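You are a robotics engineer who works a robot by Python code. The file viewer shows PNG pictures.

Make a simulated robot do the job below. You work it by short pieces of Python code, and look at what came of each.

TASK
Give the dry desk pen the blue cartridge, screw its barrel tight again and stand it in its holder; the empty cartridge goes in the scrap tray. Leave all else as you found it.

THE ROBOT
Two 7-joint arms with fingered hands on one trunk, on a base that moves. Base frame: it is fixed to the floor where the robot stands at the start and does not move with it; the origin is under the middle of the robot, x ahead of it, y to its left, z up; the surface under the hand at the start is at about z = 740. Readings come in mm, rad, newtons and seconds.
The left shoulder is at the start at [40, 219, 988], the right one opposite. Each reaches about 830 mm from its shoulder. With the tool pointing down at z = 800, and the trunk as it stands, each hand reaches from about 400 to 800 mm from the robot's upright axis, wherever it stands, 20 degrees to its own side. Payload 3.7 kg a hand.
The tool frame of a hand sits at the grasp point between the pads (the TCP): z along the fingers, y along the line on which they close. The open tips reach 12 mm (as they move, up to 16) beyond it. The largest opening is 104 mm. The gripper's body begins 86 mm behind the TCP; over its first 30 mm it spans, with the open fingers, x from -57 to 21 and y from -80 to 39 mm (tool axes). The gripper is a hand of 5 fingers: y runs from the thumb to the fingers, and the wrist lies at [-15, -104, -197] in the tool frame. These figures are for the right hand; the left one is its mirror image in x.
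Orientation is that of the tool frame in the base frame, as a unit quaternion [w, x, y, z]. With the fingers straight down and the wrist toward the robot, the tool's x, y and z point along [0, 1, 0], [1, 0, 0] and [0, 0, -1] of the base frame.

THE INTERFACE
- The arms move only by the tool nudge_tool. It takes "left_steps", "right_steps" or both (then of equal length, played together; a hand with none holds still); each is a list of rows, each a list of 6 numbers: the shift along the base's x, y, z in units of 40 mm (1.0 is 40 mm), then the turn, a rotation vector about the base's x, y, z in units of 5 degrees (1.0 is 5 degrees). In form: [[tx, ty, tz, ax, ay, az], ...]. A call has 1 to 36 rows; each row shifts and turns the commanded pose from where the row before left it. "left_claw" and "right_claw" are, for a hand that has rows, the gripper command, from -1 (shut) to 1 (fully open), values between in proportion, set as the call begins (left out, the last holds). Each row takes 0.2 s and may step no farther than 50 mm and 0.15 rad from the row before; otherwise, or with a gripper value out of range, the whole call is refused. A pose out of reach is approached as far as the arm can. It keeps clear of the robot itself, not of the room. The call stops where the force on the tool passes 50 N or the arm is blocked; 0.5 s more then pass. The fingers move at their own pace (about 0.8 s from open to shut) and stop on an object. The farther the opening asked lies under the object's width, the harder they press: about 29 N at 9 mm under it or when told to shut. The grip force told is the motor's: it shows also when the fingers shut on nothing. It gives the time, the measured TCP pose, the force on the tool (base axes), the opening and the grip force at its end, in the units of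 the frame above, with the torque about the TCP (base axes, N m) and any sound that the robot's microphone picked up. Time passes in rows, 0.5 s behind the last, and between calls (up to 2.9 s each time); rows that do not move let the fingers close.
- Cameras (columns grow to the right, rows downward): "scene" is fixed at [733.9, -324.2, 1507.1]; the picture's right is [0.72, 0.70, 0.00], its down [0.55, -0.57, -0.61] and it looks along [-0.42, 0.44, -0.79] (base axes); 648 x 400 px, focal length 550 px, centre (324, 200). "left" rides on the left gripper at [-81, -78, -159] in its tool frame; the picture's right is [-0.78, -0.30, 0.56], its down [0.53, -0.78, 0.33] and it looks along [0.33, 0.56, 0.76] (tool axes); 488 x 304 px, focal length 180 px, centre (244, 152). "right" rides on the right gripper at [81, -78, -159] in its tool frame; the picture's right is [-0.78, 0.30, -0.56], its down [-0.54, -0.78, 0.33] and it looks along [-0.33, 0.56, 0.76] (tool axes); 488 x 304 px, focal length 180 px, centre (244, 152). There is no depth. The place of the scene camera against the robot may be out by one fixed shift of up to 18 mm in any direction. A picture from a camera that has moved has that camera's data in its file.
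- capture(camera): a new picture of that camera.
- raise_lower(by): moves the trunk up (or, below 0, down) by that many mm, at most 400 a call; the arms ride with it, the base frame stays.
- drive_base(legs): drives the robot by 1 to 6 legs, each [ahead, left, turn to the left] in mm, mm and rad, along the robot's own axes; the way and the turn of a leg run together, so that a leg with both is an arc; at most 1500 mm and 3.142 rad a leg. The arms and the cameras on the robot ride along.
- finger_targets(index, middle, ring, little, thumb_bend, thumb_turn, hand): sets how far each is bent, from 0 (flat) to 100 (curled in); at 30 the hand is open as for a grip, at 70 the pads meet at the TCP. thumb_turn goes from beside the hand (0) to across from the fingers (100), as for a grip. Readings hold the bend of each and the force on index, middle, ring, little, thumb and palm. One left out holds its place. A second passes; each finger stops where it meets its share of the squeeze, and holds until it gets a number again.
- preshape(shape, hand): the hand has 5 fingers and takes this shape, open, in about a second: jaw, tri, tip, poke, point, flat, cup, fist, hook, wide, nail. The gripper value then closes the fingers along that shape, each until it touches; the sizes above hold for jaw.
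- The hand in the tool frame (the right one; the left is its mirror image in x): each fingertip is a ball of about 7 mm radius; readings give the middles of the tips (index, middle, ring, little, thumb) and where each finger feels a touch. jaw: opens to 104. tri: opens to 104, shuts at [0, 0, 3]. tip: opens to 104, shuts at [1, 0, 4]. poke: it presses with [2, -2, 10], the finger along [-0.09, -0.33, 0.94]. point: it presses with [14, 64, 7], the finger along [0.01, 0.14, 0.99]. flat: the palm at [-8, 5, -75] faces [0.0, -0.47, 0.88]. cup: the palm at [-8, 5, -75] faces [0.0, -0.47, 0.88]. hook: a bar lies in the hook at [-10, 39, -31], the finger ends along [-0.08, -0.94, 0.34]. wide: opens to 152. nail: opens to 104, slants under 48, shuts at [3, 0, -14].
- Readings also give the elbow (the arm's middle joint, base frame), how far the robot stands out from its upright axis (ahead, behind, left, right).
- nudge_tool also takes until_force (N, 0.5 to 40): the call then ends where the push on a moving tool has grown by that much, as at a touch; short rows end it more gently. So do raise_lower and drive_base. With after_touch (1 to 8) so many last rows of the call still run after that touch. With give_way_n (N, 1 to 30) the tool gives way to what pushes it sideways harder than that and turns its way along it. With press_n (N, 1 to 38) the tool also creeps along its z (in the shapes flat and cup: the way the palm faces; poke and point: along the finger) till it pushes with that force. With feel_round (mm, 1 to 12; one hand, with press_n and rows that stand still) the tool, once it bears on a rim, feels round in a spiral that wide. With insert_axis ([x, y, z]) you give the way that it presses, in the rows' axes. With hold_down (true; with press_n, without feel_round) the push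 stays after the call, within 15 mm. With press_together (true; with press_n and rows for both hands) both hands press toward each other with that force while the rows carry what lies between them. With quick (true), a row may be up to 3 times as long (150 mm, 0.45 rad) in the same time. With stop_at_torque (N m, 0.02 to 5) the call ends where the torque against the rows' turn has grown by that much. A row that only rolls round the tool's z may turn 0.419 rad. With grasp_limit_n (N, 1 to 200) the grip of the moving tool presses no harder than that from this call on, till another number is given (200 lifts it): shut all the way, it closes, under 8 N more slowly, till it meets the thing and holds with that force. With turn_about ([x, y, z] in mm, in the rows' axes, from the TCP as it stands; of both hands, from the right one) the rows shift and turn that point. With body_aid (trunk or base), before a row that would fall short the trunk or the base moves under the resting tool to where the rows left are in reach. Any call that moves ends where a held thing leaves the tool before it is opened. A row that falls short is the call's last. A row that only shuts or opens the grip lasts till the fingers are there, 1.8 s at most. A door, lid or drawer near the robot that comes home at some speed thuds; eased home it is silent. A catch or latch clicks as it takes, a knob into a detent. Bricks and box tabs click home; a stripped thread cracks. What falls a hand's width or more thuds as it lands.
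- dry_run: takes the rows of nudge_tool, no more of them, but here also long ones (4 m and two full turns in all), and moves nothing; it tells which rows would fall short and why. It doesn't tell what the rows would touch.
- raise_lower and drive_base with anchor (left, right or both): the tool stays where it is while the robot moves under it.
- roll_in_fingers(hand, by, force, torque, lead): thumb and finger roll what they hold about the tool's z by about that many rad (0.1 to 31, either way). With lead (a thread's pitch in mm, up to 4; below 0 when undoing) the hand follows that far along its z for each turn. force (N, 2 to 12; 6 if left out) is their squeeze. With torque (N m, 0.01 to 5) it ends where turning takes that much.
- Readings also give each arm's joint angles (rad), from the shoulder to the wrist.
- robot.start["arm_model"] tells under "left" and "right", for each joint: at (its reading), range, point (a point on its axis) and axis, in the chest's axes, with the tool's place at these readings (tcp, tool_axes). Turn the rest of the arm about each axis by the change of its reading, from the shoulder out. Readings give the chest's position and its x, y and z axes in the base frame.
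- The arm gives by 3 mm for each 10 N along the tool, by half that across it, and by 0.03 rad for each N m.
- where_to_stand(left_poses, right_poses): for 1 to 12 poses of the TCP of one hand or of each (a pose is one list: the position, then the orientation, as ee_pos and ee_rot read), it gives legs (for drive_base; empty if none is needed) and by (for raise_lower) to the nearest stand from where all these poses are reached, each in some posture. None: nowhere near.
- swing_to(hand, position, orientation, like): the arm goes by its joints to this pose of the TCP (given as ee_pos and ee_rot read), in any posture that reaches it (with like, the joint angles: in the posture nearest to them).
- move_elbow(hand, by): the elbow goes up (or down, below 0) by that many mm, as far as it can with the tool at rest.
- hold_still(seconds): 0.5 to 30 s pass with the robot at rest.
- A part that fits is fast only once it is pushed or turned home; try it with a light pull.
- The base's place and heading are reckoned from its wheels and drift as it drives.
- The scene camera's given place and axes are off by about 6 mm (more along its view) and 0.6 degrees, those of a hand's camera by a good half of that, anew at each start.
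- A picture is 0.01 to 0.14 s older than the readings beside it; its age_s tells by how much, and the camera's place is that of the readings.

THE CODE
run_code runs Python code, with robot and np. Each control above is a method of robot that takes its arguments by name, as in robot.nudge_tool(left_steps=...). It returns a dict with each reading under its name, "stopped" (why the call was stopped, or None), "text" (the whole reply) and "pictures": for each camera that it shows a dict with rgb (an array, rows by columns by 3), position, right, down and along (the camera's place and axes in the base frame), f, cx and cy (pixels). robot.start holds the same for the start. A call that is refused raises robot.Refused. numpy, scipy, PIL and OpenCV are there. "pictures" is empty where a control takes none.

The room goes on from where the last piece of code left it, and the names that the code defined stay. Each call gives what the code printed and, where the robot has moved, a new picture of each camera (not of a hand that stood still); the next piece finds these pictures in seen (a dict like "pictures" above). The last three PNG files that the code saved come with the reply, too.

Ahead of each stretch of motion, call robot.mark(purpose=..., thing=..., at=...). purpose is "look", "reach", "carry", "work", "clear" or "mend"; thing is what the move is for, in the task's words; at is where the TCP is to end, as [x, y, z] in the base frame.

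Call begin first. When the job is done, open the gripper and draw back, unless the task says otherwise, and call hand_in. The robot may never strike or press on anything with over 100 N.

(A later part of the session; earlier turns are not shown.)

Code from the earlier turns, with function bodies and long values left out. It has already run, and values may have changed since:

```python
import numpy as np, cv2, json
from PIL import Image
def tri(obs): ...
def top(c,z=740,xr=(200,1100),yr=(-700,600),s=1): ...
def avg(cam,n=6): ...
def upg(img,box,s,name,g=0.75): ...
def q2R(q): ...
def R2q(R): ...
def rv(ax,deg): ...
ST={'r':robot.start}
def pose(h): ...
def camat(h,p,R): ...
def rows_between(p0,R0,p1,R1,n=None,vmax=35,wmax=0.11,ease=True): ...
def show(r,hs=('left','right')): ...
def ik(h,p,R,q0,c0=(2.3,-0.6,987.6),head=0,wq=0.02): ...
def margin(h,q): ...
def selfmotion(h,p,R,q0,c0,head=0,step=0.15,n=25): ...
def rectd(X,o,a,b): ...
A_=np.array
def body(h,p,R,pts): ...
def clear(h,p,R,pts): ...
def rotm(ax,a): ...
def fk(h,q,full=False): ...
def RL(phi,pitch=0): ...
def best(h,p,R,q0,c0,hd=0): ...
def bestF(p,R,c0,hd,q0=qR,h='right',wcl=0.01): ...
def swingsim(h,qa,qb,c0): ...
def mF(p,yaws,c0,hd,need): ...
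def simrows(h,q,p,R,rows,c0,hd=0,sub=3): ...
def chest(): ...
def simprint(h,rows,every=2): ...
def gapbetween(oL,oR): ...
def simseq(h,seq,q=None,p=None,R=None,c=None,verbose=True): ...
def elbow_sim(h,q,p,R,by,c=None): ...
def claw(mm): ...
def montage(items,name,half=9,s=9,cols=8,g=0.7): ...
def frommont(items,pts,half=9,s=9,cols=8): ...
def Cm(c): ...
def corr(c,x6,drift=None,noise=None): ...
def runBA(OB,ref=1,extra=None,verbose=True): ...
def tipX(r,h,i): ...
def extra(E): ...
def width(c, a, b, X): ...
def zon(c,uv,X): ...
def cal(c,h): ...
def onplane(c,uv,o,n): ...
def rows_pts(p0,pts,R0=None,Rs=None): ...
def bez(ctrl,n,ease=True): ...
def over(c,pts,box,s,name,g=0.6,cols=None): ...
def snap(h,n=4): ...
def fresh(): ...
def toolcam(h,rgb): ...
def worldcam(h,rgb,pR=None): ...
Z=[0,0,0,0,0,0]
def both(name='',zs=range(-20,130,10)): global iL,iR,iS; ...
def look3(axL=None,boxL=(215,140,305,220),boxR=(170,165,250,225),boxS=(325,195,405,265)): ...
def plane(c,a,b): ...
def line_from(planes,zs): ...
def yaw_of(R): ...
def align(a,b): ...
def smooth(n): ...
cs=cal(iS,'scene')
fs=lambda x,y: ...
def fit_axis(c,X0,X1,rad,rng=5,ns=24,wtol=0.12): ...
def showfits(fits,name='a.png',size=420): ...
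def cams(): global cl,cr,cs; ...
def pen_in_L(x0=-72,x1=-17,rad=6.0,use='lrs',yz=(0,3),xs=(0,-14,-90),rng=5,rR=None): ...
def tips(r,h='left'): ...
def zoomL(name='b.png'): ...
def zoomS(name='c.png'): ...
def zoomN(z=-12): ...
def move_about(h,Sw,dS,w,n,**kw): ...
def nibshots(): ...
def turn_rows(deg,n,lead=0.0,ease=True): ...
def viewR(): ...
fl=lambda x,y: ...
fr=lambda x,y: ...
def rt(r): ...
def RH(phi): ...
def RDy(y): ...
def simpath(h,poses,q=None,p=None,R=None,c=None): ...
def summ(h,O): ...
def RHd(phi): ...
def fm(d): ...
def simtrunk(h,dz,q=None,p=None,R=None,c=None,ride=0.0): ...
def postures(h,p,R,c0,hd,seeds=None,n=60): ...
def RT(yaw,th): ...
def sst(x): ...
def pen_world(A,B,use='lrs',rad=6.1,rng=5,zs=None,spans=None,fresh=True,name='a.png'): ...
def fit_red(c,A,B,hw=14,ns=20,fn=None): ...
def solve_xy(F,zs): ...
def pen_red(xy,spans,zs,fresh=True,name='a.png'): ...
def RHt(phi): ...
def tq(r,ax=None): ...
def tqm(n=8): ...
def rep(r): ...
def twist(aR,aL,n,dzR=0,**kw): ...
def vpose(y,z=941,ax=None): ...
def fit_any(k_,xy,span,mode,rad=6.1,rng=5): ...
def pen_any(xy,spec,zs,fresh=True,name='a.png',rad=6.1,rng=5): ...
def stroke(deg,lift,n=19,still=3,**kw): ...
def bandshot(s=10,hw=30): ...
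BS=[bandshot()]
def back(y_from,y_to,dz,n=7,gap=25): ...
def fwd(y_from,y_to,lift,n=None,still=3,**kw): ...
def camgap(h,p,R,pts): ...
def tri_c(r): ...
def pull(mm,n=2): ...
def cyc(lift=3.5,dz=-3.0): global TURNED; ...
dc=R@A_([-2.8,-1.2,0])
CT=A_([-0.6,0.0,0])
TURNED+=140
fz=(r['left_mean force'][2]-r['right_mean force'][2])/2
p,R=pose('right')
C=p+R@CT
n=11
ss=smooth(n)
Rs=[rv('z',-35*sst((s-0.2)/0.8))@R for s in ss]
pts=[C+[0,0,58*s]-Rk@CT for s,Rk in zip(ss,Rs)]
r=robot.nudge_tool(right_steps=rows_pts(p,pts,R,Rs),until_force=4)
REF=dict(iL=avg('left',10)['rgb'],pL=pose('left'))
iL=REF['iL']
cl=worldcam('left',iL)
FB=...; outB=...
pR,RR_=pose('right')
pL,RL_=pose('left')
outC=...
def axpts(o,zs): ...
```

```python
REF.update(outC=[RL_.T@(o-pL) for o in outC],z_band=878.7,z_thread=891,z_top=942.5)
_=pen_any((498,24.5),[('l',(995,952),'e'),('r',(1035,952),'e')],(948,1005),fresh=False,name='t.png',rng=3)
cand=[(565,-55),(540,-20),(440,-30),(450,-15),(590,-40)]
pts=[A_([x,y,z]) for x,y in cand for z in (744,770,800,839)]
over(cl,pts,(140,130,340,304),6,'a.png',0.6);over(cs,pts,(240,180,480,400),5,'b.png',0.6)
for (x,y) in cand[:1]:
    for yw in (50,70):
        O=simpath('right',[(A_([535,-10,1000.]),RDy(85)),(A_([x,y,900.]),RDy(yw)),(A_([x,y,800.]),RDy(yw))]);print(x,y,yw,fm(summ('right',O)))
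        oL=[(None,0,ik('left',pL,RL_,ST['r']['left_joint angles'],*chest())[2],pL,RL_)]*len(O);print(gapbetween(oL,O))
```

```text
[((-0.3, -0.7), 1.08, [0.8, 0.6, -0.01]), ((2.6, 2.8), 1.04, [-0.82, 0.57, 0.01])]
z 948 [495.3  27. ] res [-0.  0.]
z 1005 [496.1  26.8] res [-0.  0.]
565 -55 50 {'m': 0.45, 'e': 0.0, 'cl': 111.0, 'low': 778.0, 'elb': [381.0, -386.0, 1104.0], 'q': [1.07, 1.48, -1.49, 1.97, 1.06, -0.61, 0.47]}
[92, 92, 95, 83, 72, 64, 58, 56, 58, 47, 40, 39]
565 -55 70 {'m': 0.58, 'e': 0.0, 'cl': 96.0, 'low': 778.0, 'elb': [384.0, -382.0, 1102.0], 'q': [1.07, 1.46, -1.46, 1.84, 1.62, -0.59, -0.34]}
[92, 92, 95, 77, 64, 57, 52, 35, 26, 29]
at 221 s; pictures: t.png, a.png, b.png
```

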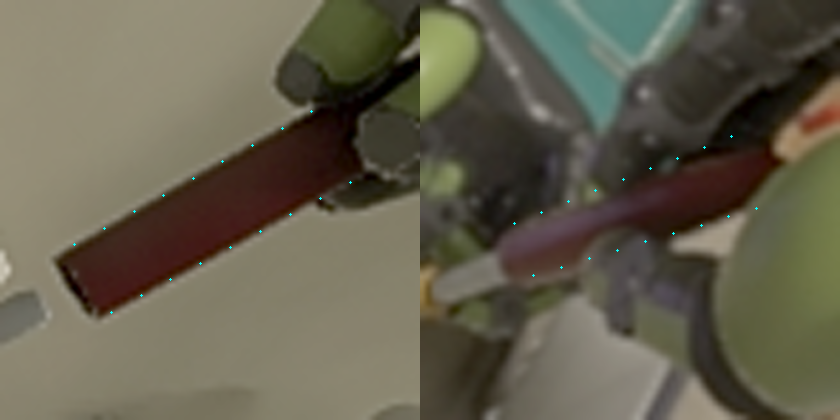

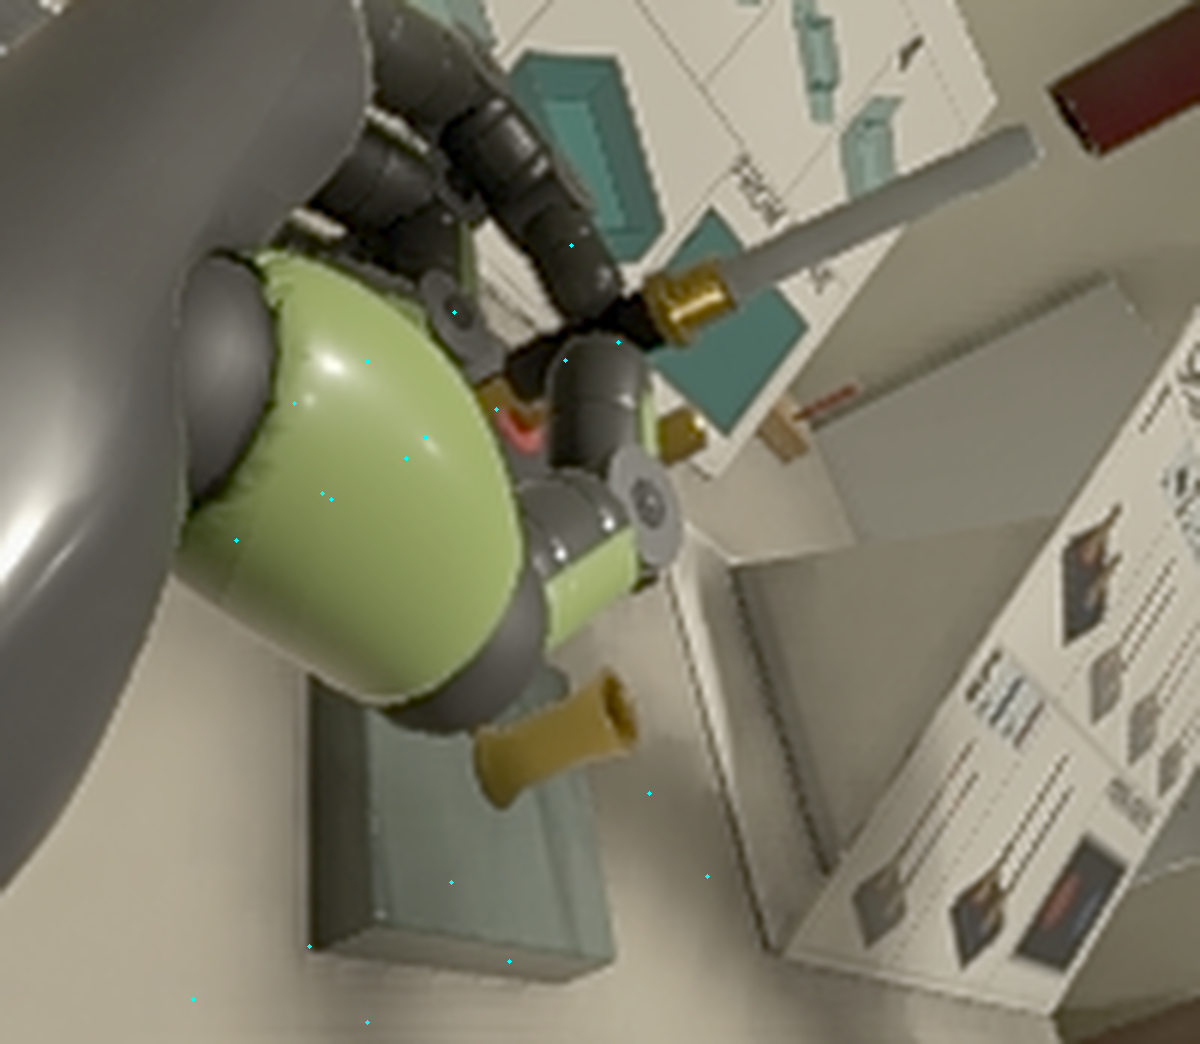

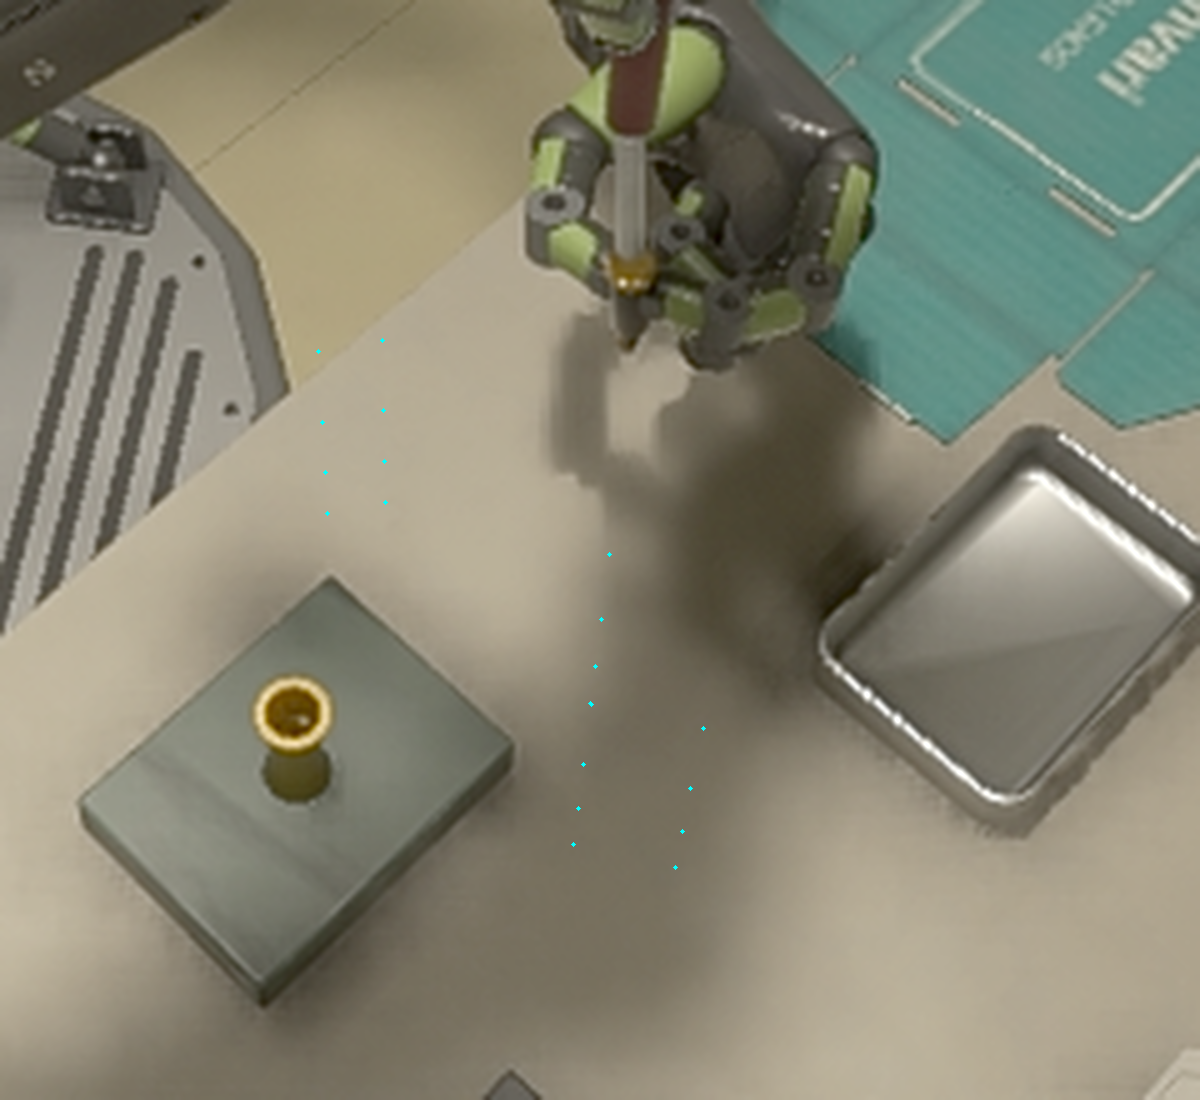

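```python
CT=A_([-0.2,-0.5,0]);pR,RR_=pose('right');PARK=A_([565.,-55.,800.])
n=14;ss=smooth(n);y0=yaw_of(RR_)
pts=bez([pR,pR+[45,-50,8],A_([565,-55,960.]),A_([565,-55,811.])],n)
Rs=[RDy(y0+(50-y0)*min(1,s/0.85)) for s in ss]
rowsR=rows_pts(pR,pts,RR_,Rs);print([p_.round().tolist() for p_ in pts])
robot.mark(purpose="carry",thing="barrel of the desk pen",at=[565.,-55.,800.])
r=robot.nudge_tool(right_steps=rowsR);rep(r);rt(r);show(r,('right',));print(r['right_joint angles'])
pR,RR_=pose('right')
outB,FB=pen_any(pR[:2],[('r',(845,760),'e'),('s',(790,758),'c')],(755,811),name='a.png',rng=3)
for o in outB: print((RR_.T@(o-pR)).round(1))
viewR0=over(toolcam('right',iR),[CT+[0,0,z] for z in range(-40,61,10)],(195,150,285,220),12,'b.png',0.5)
```

```text
[[505.0, 17.0, 1006.0], [515.0, 7.0, 1005.0], [525.0, -6.0, 1001.0], [536.0, -18.0, 991.0], [545.0, -29.0, 976.0], [552.0, -38.0, 957.0], [556.0, -44.0, 936.0], [560.0, -48.0, 914.0], [562.0, -51.0, 893.0], [563.0, -53.0, 872.0], [564.0, -54.0, 853.0], [565.0, -55.0, 836.0], [565.0, -55.0, 822.0], [565.0, -55.0, 811.0]]
t 224.6 None Tax [0.019, -0.001] FL [0.0, -0.2, -0.4] FR [-0.1, -0.2, -0.6] {}
   l [[-3.4, 7.2, -13.0], [-2.1, -11.9, -14.9]] [[-1.3, 2.7, -9.2], [-2.3, -6.1, -9.7]] [23.9, 24.2] 0.8
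   r [[9.4, 6.0, 4.3], [-0.1, -11.8, 3.2]] [[5.3, 4.1, 4.2], [1.3, -7.1, 2.5]] [7.3, 8.9] 3.9
R tips [[9.4, 6.0, 4.3], [-7.8, 7.7, 4.1], [-0.1, -11.8, 3.2]] touch [[5.3, 4.1, 4.2], [-5.2, 4.4, 4.0], None, None, [1.3, -7.1, 2.5]] ff [7.3, 4.7, 0.0, 0.0, 8.9, 0.0] bend [70.0, 70.0, 100.0, 100.0, 66.0, 100.0] Tz L/R 0.02 0.02
t 224.6 stopped None
right pos [565.9, -54.7, 809.5] rot [0.001, 0.34, 0.94, -0.004] F [-0.1, -0.2, -0.6] T [0.01, 0.02, 0.02] gap 3.9 gf 10.2 ff [7.3, 4.7, 0.0, 0.0, 8.9, 0.0]
   left_touch [[-1.3, 2.7, -9.2], None, None, None, [-2.3, -6.1, -9.7]]
   right_touch [[5.3, 4.1, 4.2], [-5.2, 4.4, 4.0], None, None, [1.3, -7.1, 2.5]]
   right joints allow a turn about the tool's z of [2.443, -3.142]
[1.042, 1.496, -1.388, 2.0, 1.121, -0.674, 0.426]
[((2.3, 0.0), 0.92, [-0.11, 0.99, -0.02]), ((5.4, 3.6), (1.7, 11), [-0.69, -0.72, -0.07])]
z 755 [559.8 -55.5] res [-0. -0.]
z 811 [553.4 -54.8] res [-0. -0.]
[ 4.4 -4.1 54.5]
[ 9.5 -8.1 -1.5]
at 225 s; pictures: scene, right, a.png, b.png
```

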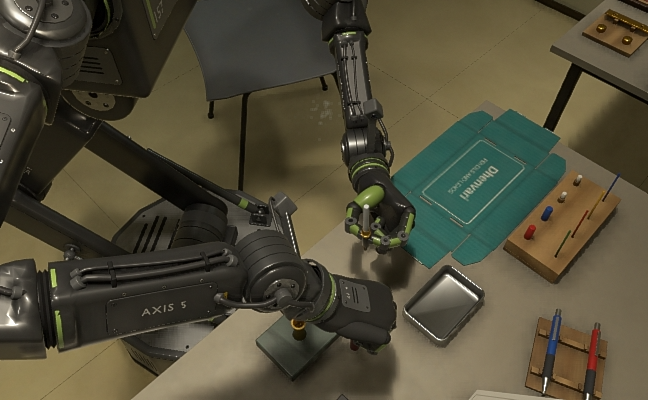

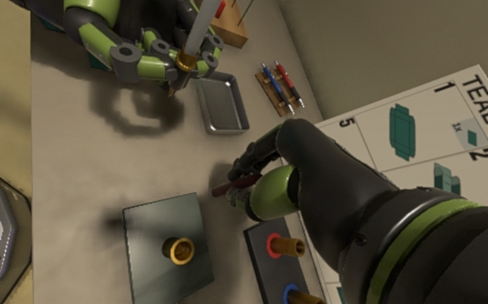

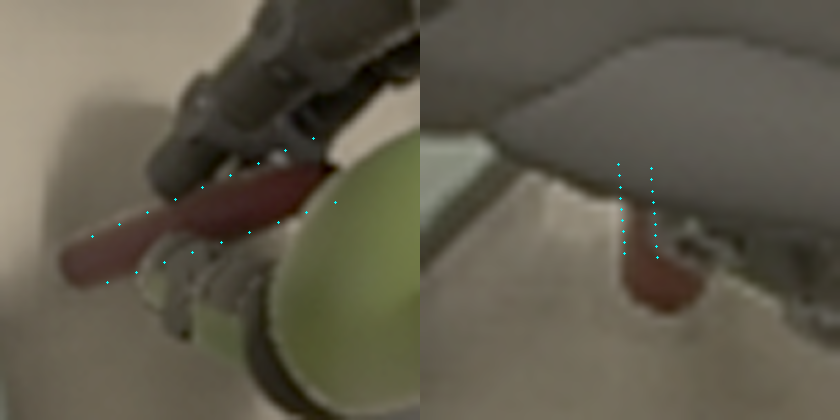

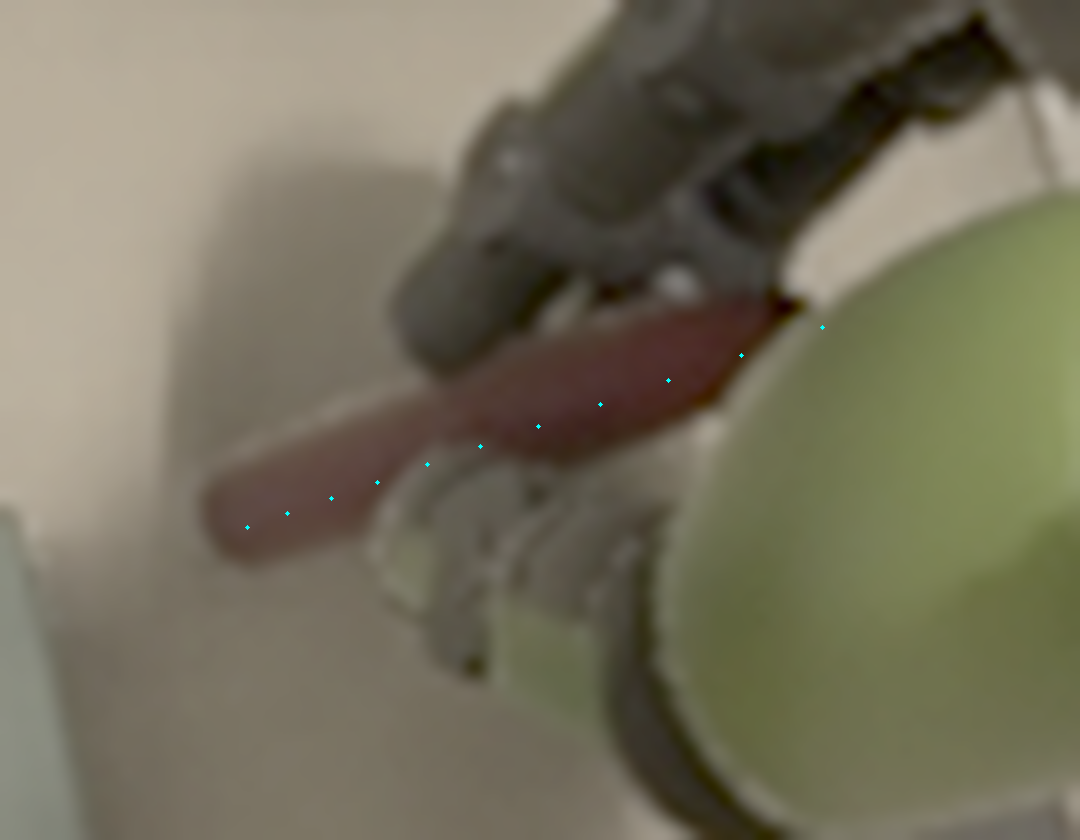

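```python
REFB=dict(iR=iR.copy())
rows=[[0,0,-2.0/40,0,0,0]]*3+[[0,0,-0.8/40,0,0,0]]*12
r=robot.nudge_tool(right_steps=rows,until_force=1.5);rep(r);rt(r);print(r['right_ee_pos'],r['right_ee_rot'])
cams();over(toolcam('right',iR),[CT+[0,0,z] for z in range(-40,61,10)],(195,150,285,220),12,'b.png',0.5);upg(iS['rgb'],(320,310,400,380),12,'a.png',0.6)
```

```text
t 228.2 stopped in row 15 (right hand): the force on the tool changed by as much as was asked; the commanded pose now lies on the row's line, as far along as the tool got Tax [-0.018, -0.026] FL [-0.9, -0.4, 0.4] FR [0.0, -0.4, 0.4] {}
   l [[-3.4, 7.2, -13.0], [-2.1, -11.9, -14.9]] [[-2.2, 2.6, -9.3], [-2.1, -5.9, -10.8]] [23.7, 24.1] 0.8
   r [[9.4, 6.0, 4.3], [-0.1, -11.8, 3.2]] [[5.3, 3.5, 3.7], [0.3, -6.6, 3.8]] [7.4, 9.2] 4.3
R tips [[9.4, 6.0, 4.3], [-7.8, 7.7, 4.1], [-0.1, -11.8, 3.2]] touch [[5.3, 3.5, 3.7], [-5.1, 4.1, 5.0], None, None, [0.3, -6.6, 3.8]] ff [7.4, 5.1, 0.0, 0.0, 9.2, 0.1] bend [70.0, 70.0, 100.0, 100.0, 66.0, 100.0] Tz L/R -0.01 0.0
[564.7, -56.0, 796.1] [0.002, 0.341, 0.94, -0.005]
at 228 s; pictures: scene, right, b.png, a.png
```

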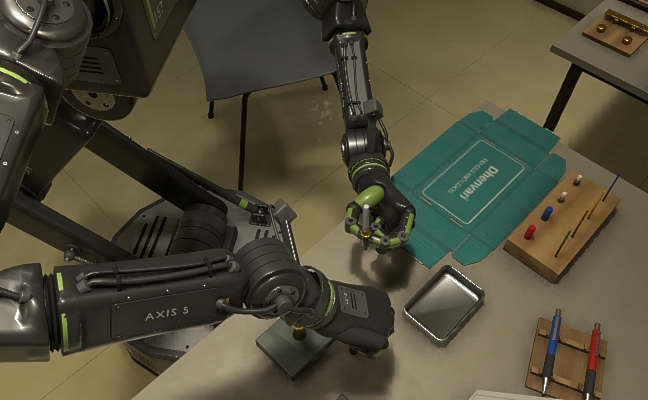

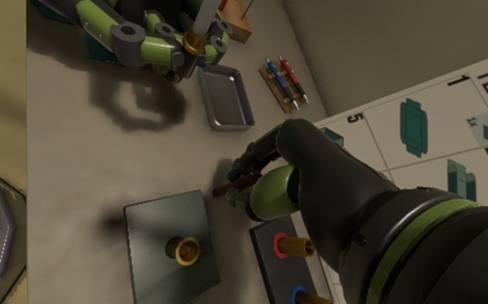

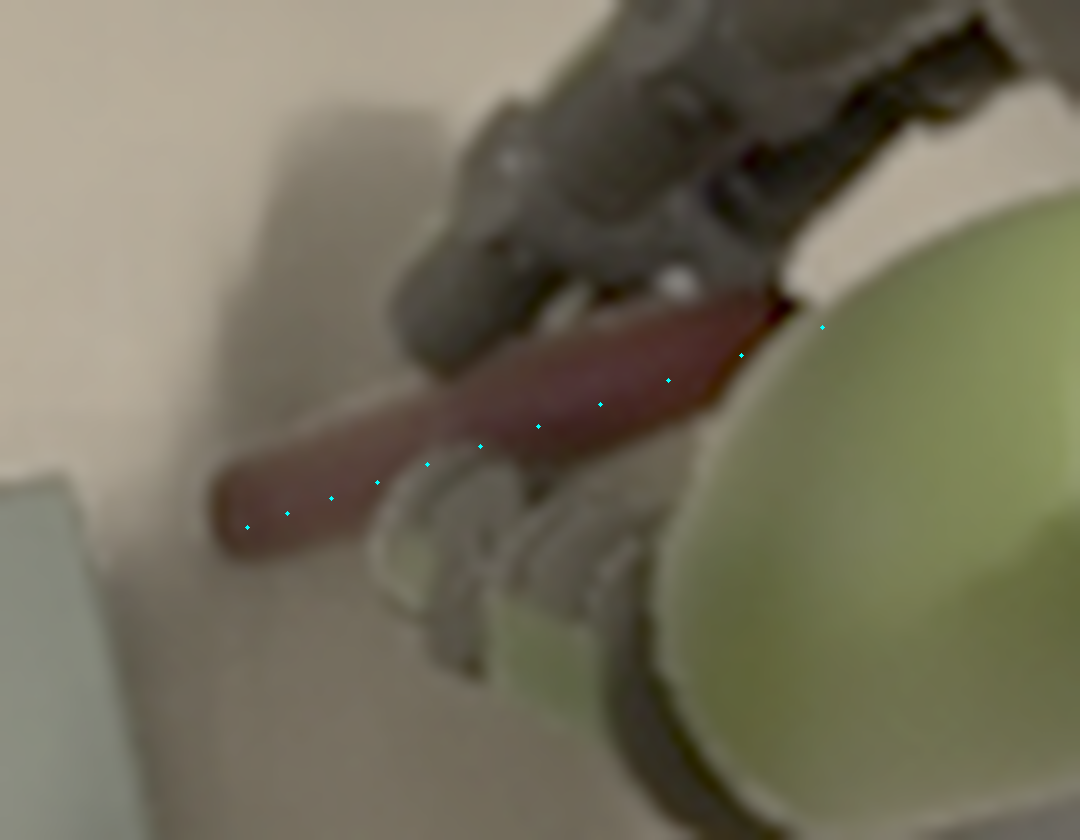

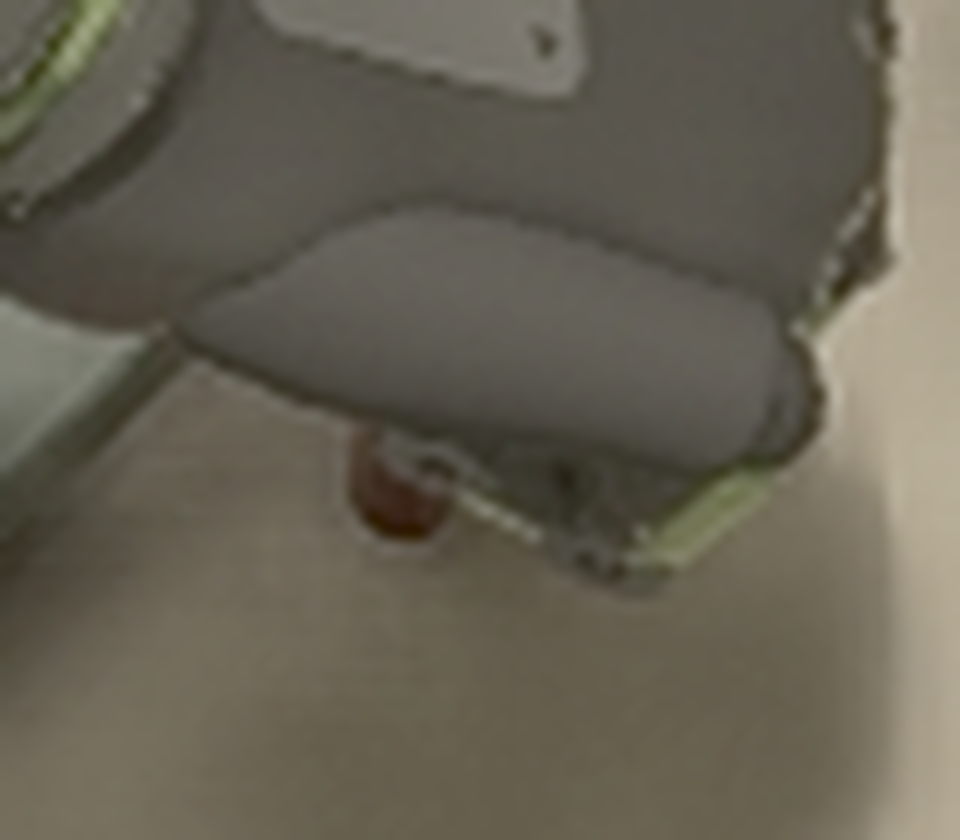

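```python
robot.mark(purpose="clear",thing="barrel of the desk pen",at=[565.,-55.,860.])
r=robot.nudge_tool(right_steps=[[0,0,-0.3/40,0,0,0],Z,Z],grasp_limit_n=2);rep(r);rt(r)
r=robot.nudge_tool(right_steps=[Z,Z],right_claw=claw(22));rep(r);rt(r)
PARKPOSE=pose('right');print(PARKPOSE[0])
cams();over(toolcam('right',iR),[CT+[0,0,z] for z in range(-40,61,10)],(195,150,285,220),12,'b.png',0.5);REFB['open']=iR.copy()
```

```text
t 229.2 None Tax [0.035, 0.025] FL [-0.1, -0.9, 0.2] FR [-0.1, 0.2, 1.4] {}
   l [[-3.4, 7.2, -13.0], [-2.1, -11.9, -14.9]] [[-1.4, 3.0, -9.2], [-2.1, -6.1, -11.1]] [23.7, 24.2] 0.8
   r [[9.6, 7.0, 5.0], [0.0, -13.4, 2.8]] [[5.4, 2.9, 4.9], [1.3, -7.0, 2.5]] [3.0, 3.0] 3.5
R tips [[9.6, 7.0, 5.0], [-7.8, 7.7, 4.1], [0.0, -13.4, 2.8]] touch [[5.4, 2.9, 4.9], [-5.3, 3.5, 3.7], None, None, [1.3, -7.0, 2.5]] ff [3.0, 1.5, 0.0, 0.1, 3.0, 0.0] bend [68.0, 69.0, 100.0, 100.0, 66.0, 100.0] Tz L/R 0.04 0.02
t 230.7 None Tax [0.004, 0.003] FL [0.3, 0.3, 0.2] FR [-0.2, 0.0, 0.7] {}
   l [[-3.4, 7.2, -13.0], [-2.1, -11.9, -14.9]] [[-2.3, 3.0, -9.0], [-2.3, -5.8, -10.0]] [23.8, 24.2] 0.8
   r [[8.3, 18.1, 3.9], [0.2, -19.1, 3.2]] None [0.0, 0.1] 22.6
R tips [[8.3, 18.1, 3.9], [-9.0, 19.4, 4.1], [0.2, -19.1, 3.2]] touch None ff [0.0, 0.0, 0.0, 0.0, 0.1, 0.0] bend [62.0, 61.0, 96.0, 97.0, 61.0, 100.0] Tz L/R 0.0 0.02
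[564.7 -56.  795.7]
at 231 s; pictures: scene, right, b.png
```

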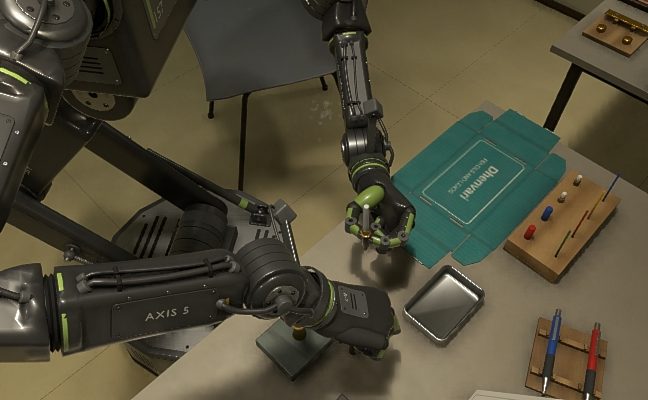

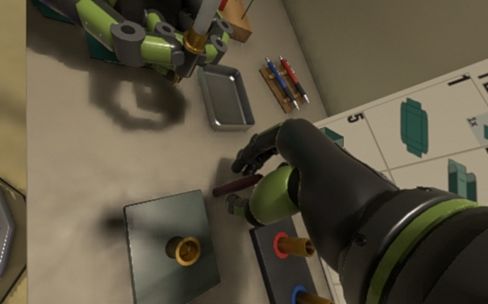

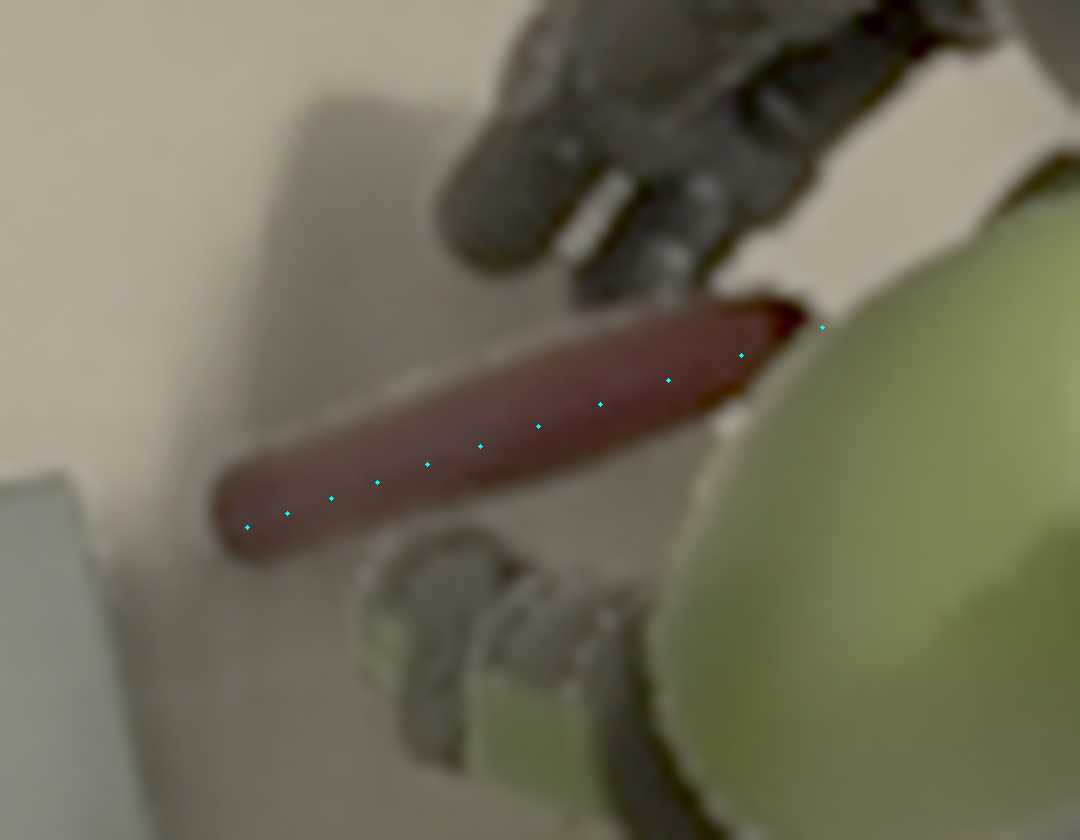

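```python
pR,RR_=pose('right');pL,RL_=pose('left')
Sw=outC[0].copy();ax=outC[-1]-outC[0];ax/=np.linalg.norm(ax);w=align(ax,A_([0,0,1.]));print(Sw,np.degrees(w))
CC_=A_([-0.2,1.0,0]);YC=70
tg=A_([Sw[0],Sw[1],930.])-RDy(YC)@CC_
p1=[pR+[0,0,z] for z in (8,22,42,64)]
n=13;p2=bez([p1[-1],p1[-1]+[0,0,110],A_([tg[0]+12,tg[1]-15,1010.]),A_([tg[0],tg[1],1000.]),tg+[0,0,28]],n,ease=False)+[tg+[0,0,z] for z in (16,6,0)]
pts=p1+p2;Rs=[RR_]*4+[RDy(50+(YC-50)*min(1,(i+1)/10)) for i in range(len(p2))]
rowsR=rows_pts(pR,pts,RR_,Rs);print([p_.round().tolist() for p_ in pts])
rowsL=[Z]*4+move_about('left',Sw,[0,0,0],w,8);rowsL+=[Z]*(len(rowsR)-len(rowsL))
robot.mark(purpose="reach",thing="empty cartridge",at=[float(v) for v in tg.round()])
r=robot.nudge_tool(right_steps=rowsR,left_steps=rowsL,right_claw=claw(26));rep(r);rt(r);show(r);print(r['right_joint angles'])
outC,FC=pen_any(Sw[:2],[('l',(922,895),'e'),('r',(938,895),'e')],(870,890,930),name='a.png',rad=3.4,rng=4)
pR,RR_=pose('right');pL,RL_=pose('left')
for o in outC: print((RL_.T@(o-pL)).round(1),(RR_.T@(o-pR)).round(1))
over(cl,[pR+RR_@(CC_+[0,0,z]) for z in range(-20,50,10)]+[pR+RR_@A_(t) for t in A_(r['right_fingertips'])[[0,1,4]]],(235,115,345,200),11,'b.png',0.55)
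```

```text
[500.35957567  29.01035014 870.        ] [-2.02866221  2.67720878  0.        ]
[[565.0, -56.0, 804.0], [565.0, -56.0, 818.0], [565.0, -56.0, 838.0], [565.0, -56.0, 860.0], [564.0, -55.0, 876.0], [563.0, -54.0, 892.0], [560.0, -51.0, 908.0], [557.0, -46.0, 923.0], [553.0, -40.0, 938.0], [547.0, -33.0, 952.0], [541.0, -25.0, 964.0], [534.0, -16.0, 975.0], [525.0, -5.0, 984.0], [516.0, 7.0, 990.0], [506.0, 20.0, 987.0], [501.0, 27.0, 974.0], [500.0, 28.0, 958.0], [500.0, 28.0, 946.0], [500.0, 28.0, 936.0], [500.0, 28.0, 930.0]]
t 235.7 None Tax [-0.024, 0.02] FL [-0.4, -0.1, 0.0] FR [0.0, -1.0, 0.1] {}
   l [[-3.4, 7.2, -13.0], [-2.9, -11.4, -15.2]] [[-3.6, 2.9, -9.9], [-1.2, -5.5, -9.6]] [23.6, 24.3] 1.0
   r [[9.1, 19.4, 3.6], [0.8, -20.7, 3.1]] None [0.0, 0.0] 25.3
R tips [[9.1, 19.4, 3.6], [-8.1, 20.1, 3.4], [0.8, -20.7, 3.1]] touch None ff [0.0, 0.0, 0.0, 0.0, 0.0, 0.0] bend [60.0, 60.0, 95.0, 96.0, 60.0, 100.0] Tz L/R -0.02 0.02
t 235.7 stopped None
left pos [504.4, 18.7, 869.7] rot [0.598, 0.394, 0.504, -0.483] F [-0.4, -0.1, 0.0] T [0.0, -0.01, -0.02] gap 1.0 gf 25.0 ff [23.6, 0.0, 0.1, 0.0, 24.3, 0.1]
right pos [499.8, 27.8, 929.8] rot [-0.001, 0.173, 0.985, 0.003] F [0.0, -1.0, 0.1] T [-0.03, 0.01, 0.02] gap 25.3 gf 0.0 ff [0.0, 0.0, 0.0, 0.0, 0.0, 0.0]
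   left_touch [[-3.6, 2.9, -9.9], None, None, None, [-1.2, -5.5, -9.6]]
   left joints allow a turn about the tool's z of [0.524, -0.873]
   right joints allow a turn about the tool's z of [2.793, -3.316]
[1.199, 1.363, -1.129, 2.15, 1.433, -1.033, 0.194]
[((-0.8, -1.2), 1, [0.79, 0.62, -0.01]), ((-0.8, 0.7), 1, [-0.37, 0.93, 0.04])]
z 870 [497.7  29.9] res [0. 0.]
z 890 [498.5  29.4] res [ 0. -0.]
z 930 [500.1  28.4] res [ 0. -0.]
[ -2.5  -4.  -12.2] [ 2.5  1.  59.8]
[-22.   -3.7  -7.9] [ 1.6  0.9 39.8]
[-61.1  -3.    0.7] [-0.1  0.6 -0.2]
at 236 s; pictures: scene, right, left, a.png, b.png
```

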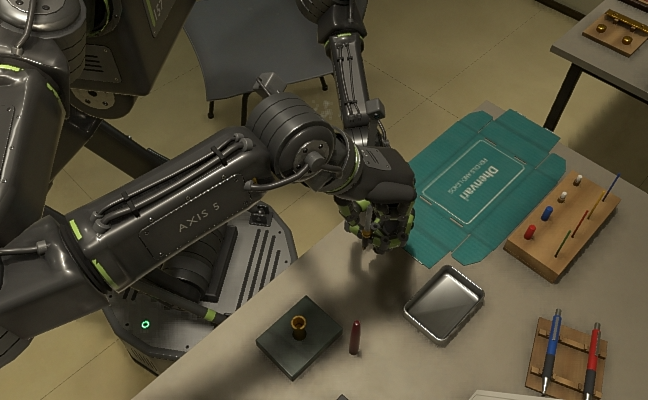

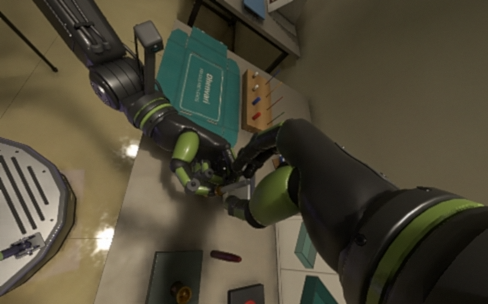

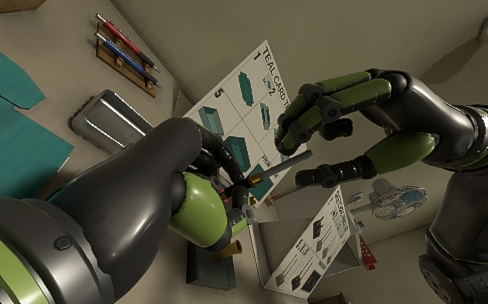

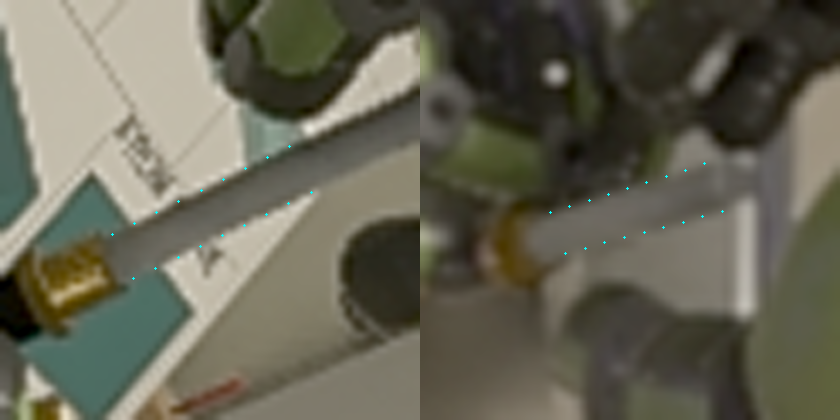

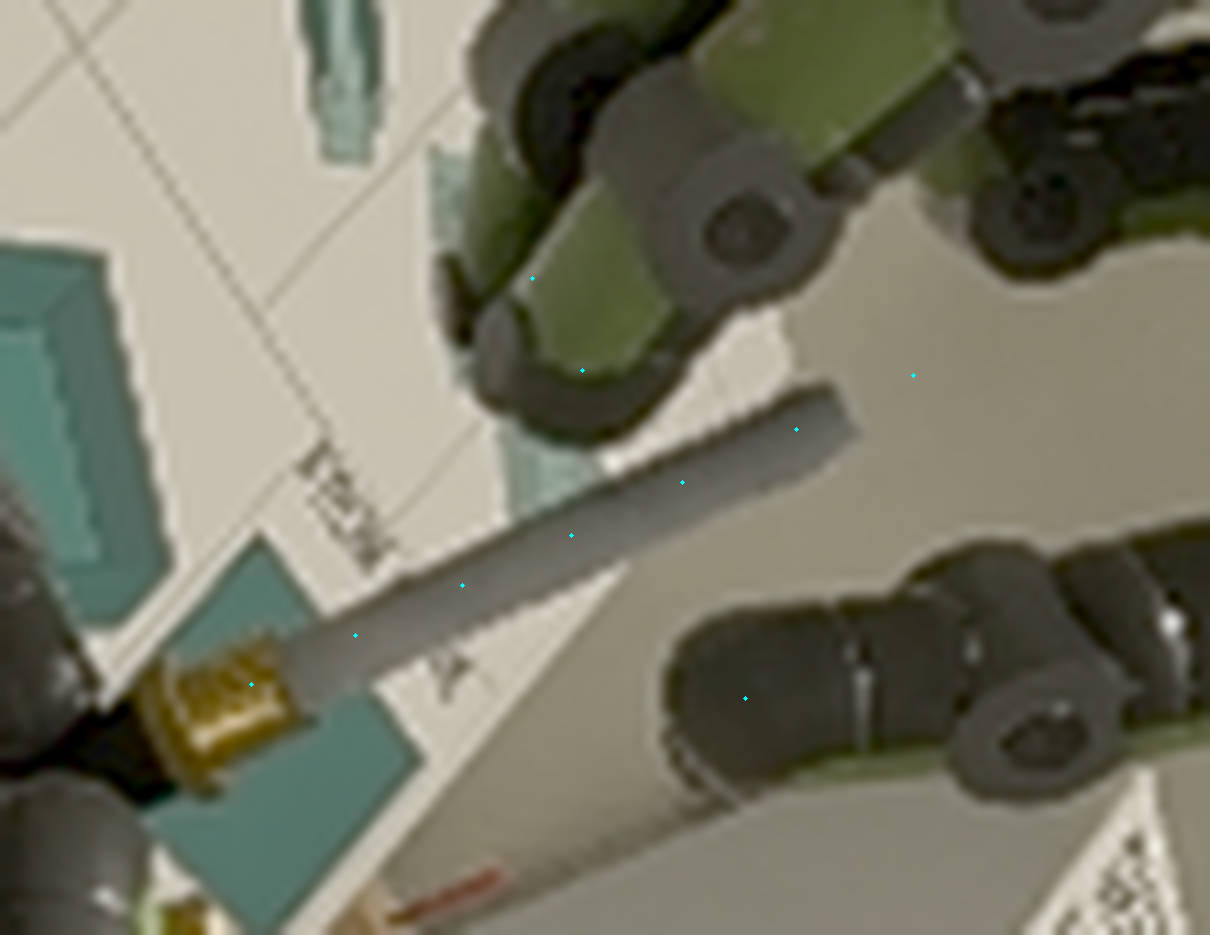

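```python
r=robot.nudge_tool(right_steps=[Z,Z,Z,Z],right_claw=-1,grasp_limit_n=7);rep(r);rt(r);print(tri_c(r),r.get('left_mean force'),r.get('right_mean force'))
def viewC():
    cams();pR,RR_=pose('right');ft=A_(ST['r']['right_fingertips'])[[0,1,4]]
    over(cl,[pR+RR_@(CC_+[0,0,z]) for z in range(-20,70,10)]+[pR+RR_@t for t in ft],(235,115,345,200),10,'b.png',0.55)
    over(toolcam('right',iR),[CC_+[0,0,z] for z in range(-20,61,10)]+list(ft),(195,150,285,220),10,'a.png',0.5)
viewC()
```

```text
t 237.7 None Tax [-0.036, -0.01] FL [-0.2, 1.3, 0.7] FR [-0.1, -0.9, 0.2] {}
   l [[-4.3, 6.9, -13.6], [-2.9, -11.4, -15.2]] [[-3.1, 3.3, -9.9], [-2.1, -6.0, -9.8]] [24.5, 24.9] 1.2
   r [[8.9, 6.3, 4.0], [1.1, -7.7, 1.9]] [[3.5, 4.6, 4.2], [1.6, -0.6, 1.7]] [1.9, 3.3] 0.3
R tips [[8.9, 6.3, 4.0], [-9.1, 2.3, 3.0], [1.1, -7.7, 1.9]] touch [[3.5, 4.6, 4.2], [-3.2, 2.7, 1.9], None, None, [1.6, -0.6, 1.7]] ff [1.9, 2.4, 0.1, 0.0, 3.3, 0.0] bend [70.0, 71.0, 100.0, 100.0, 69.0, 100.0] Tz L/R -0.04 -0.01
(array([0.4, 1.8]), 9.6) [-0.15, 0.17, -0.02] [-0.09, -0.25, 0.12]
at 238 s; pictures: scene, right, b.png, a.png
```

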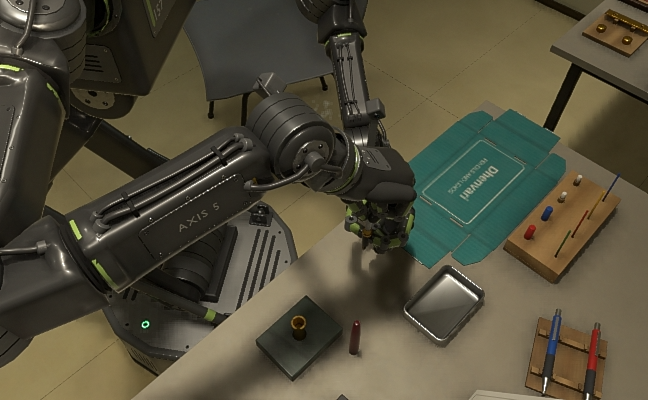

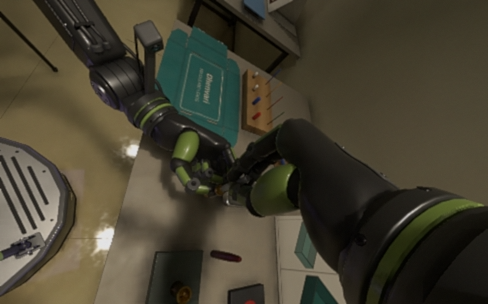

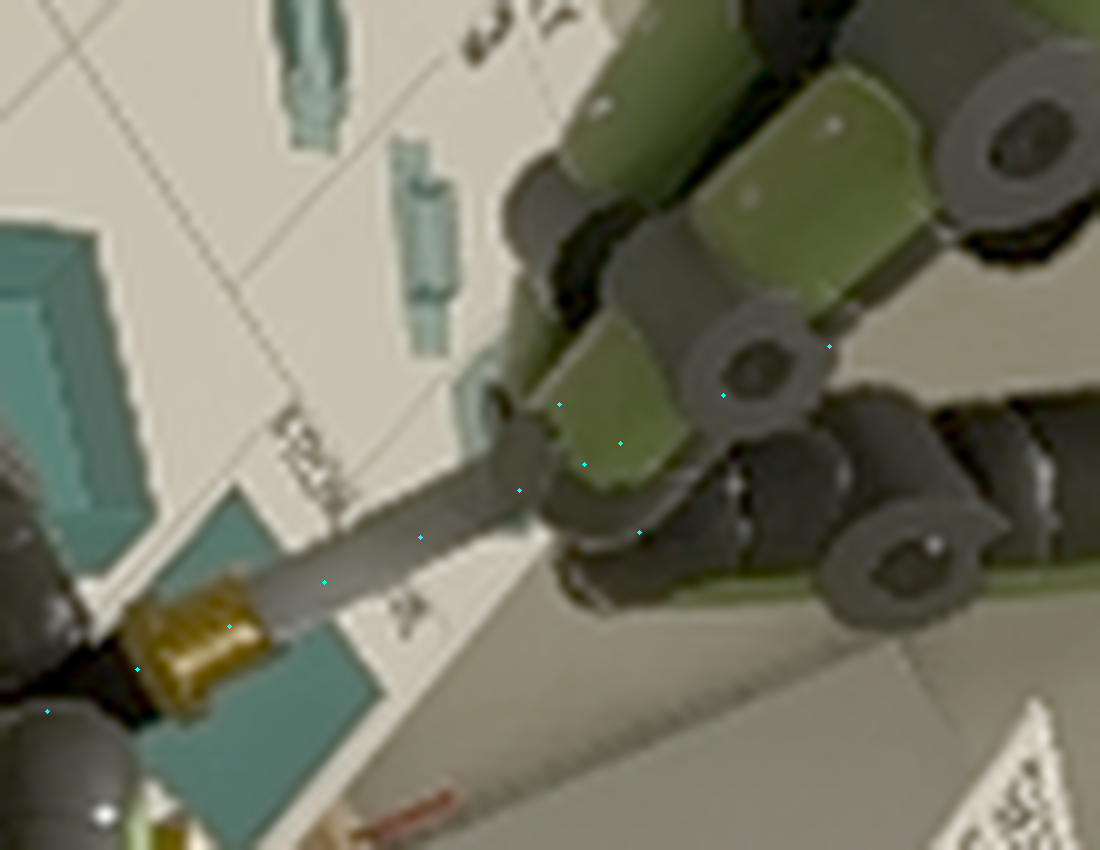

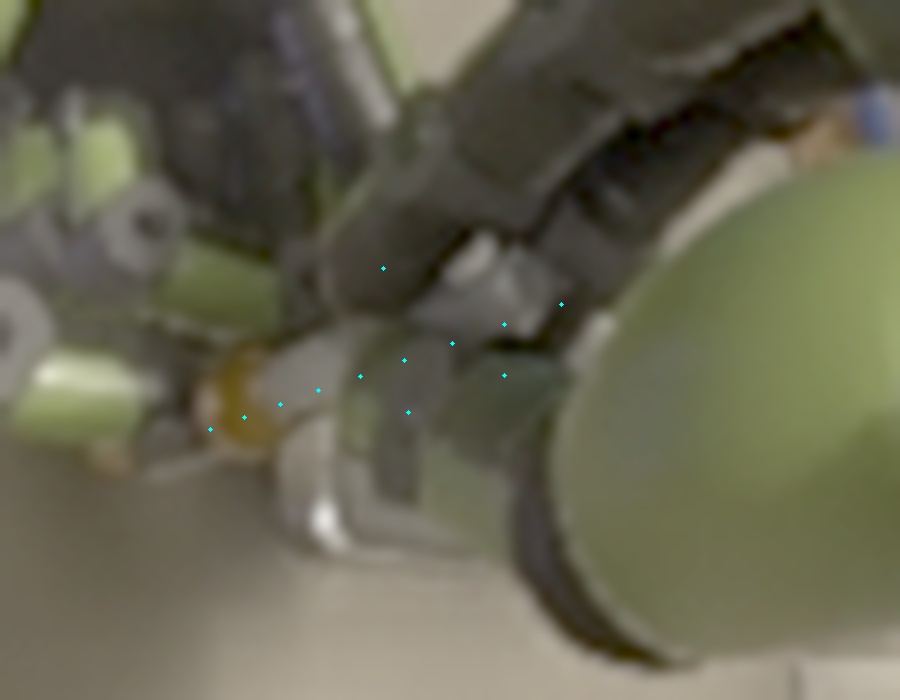

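```python
robot.mark(purpose="work",thing="empty cartridge",at=[500.,28.,960.])
r=robot.nudge_tool(right_steps=[[0,0,1.2/40,0,0,0]]*10,until_force=3.5);rep(r);rt(r);print(tri_c(r),r['right_ee_pos'],r['left_ee_pos']);print([l for l in r['text'].split('\n') if 'sound' in l or 'heard' in l or 'click' in l])
viewC()
```

```text
t 239.3 stopped in row 5 (right hand): the force on the tool changed by as much as was asked; the commanded pose now lies on the row's line, as far along as the tool got Tax [0.011, -0.02] FL [0.7, 1.1, 1.4] FR [-0.4, -0.8, -1.8] {}
   l [[-4.3, 6.9, -13.6], [-4.4, -11.2, -15.0]] [[-3.1, 3.0, -9.6], [-1.9, -6.4, -9.7]] [24.3, 24.3] 1.3
   r [[8.6, 4.4, 2.9], [-0.1, -4.9, 0.5]] [[2.8, 5.0, 3.4], [0.1, 1.4, 2.4]] [1.9, 3.2] 0.3
R tips [[8.6, 4.4, 2.9], [-10.2, 0.2, 1.7], [-0.1, -4.9, 0.5]] touch [[2.8, 5.0, 3.4], [-3.3, 5.0, -0.4], None, None, [0.1, 1.4, 2.4]] ff [1.9, 1.9, 0.0, 0.1, 3.2, 0.0] bend [71.0, 72.0, 100.0, 100.0, 71.0, 100.0] Tz L/R 0.0 -0.02
(array([-1.4,  5. ]), 10.0) [499.8, 26.6, 932.2] [504.2, 18.6, 870.0]
[]
at 239 s; pictures: scene, b.png, a.png
```

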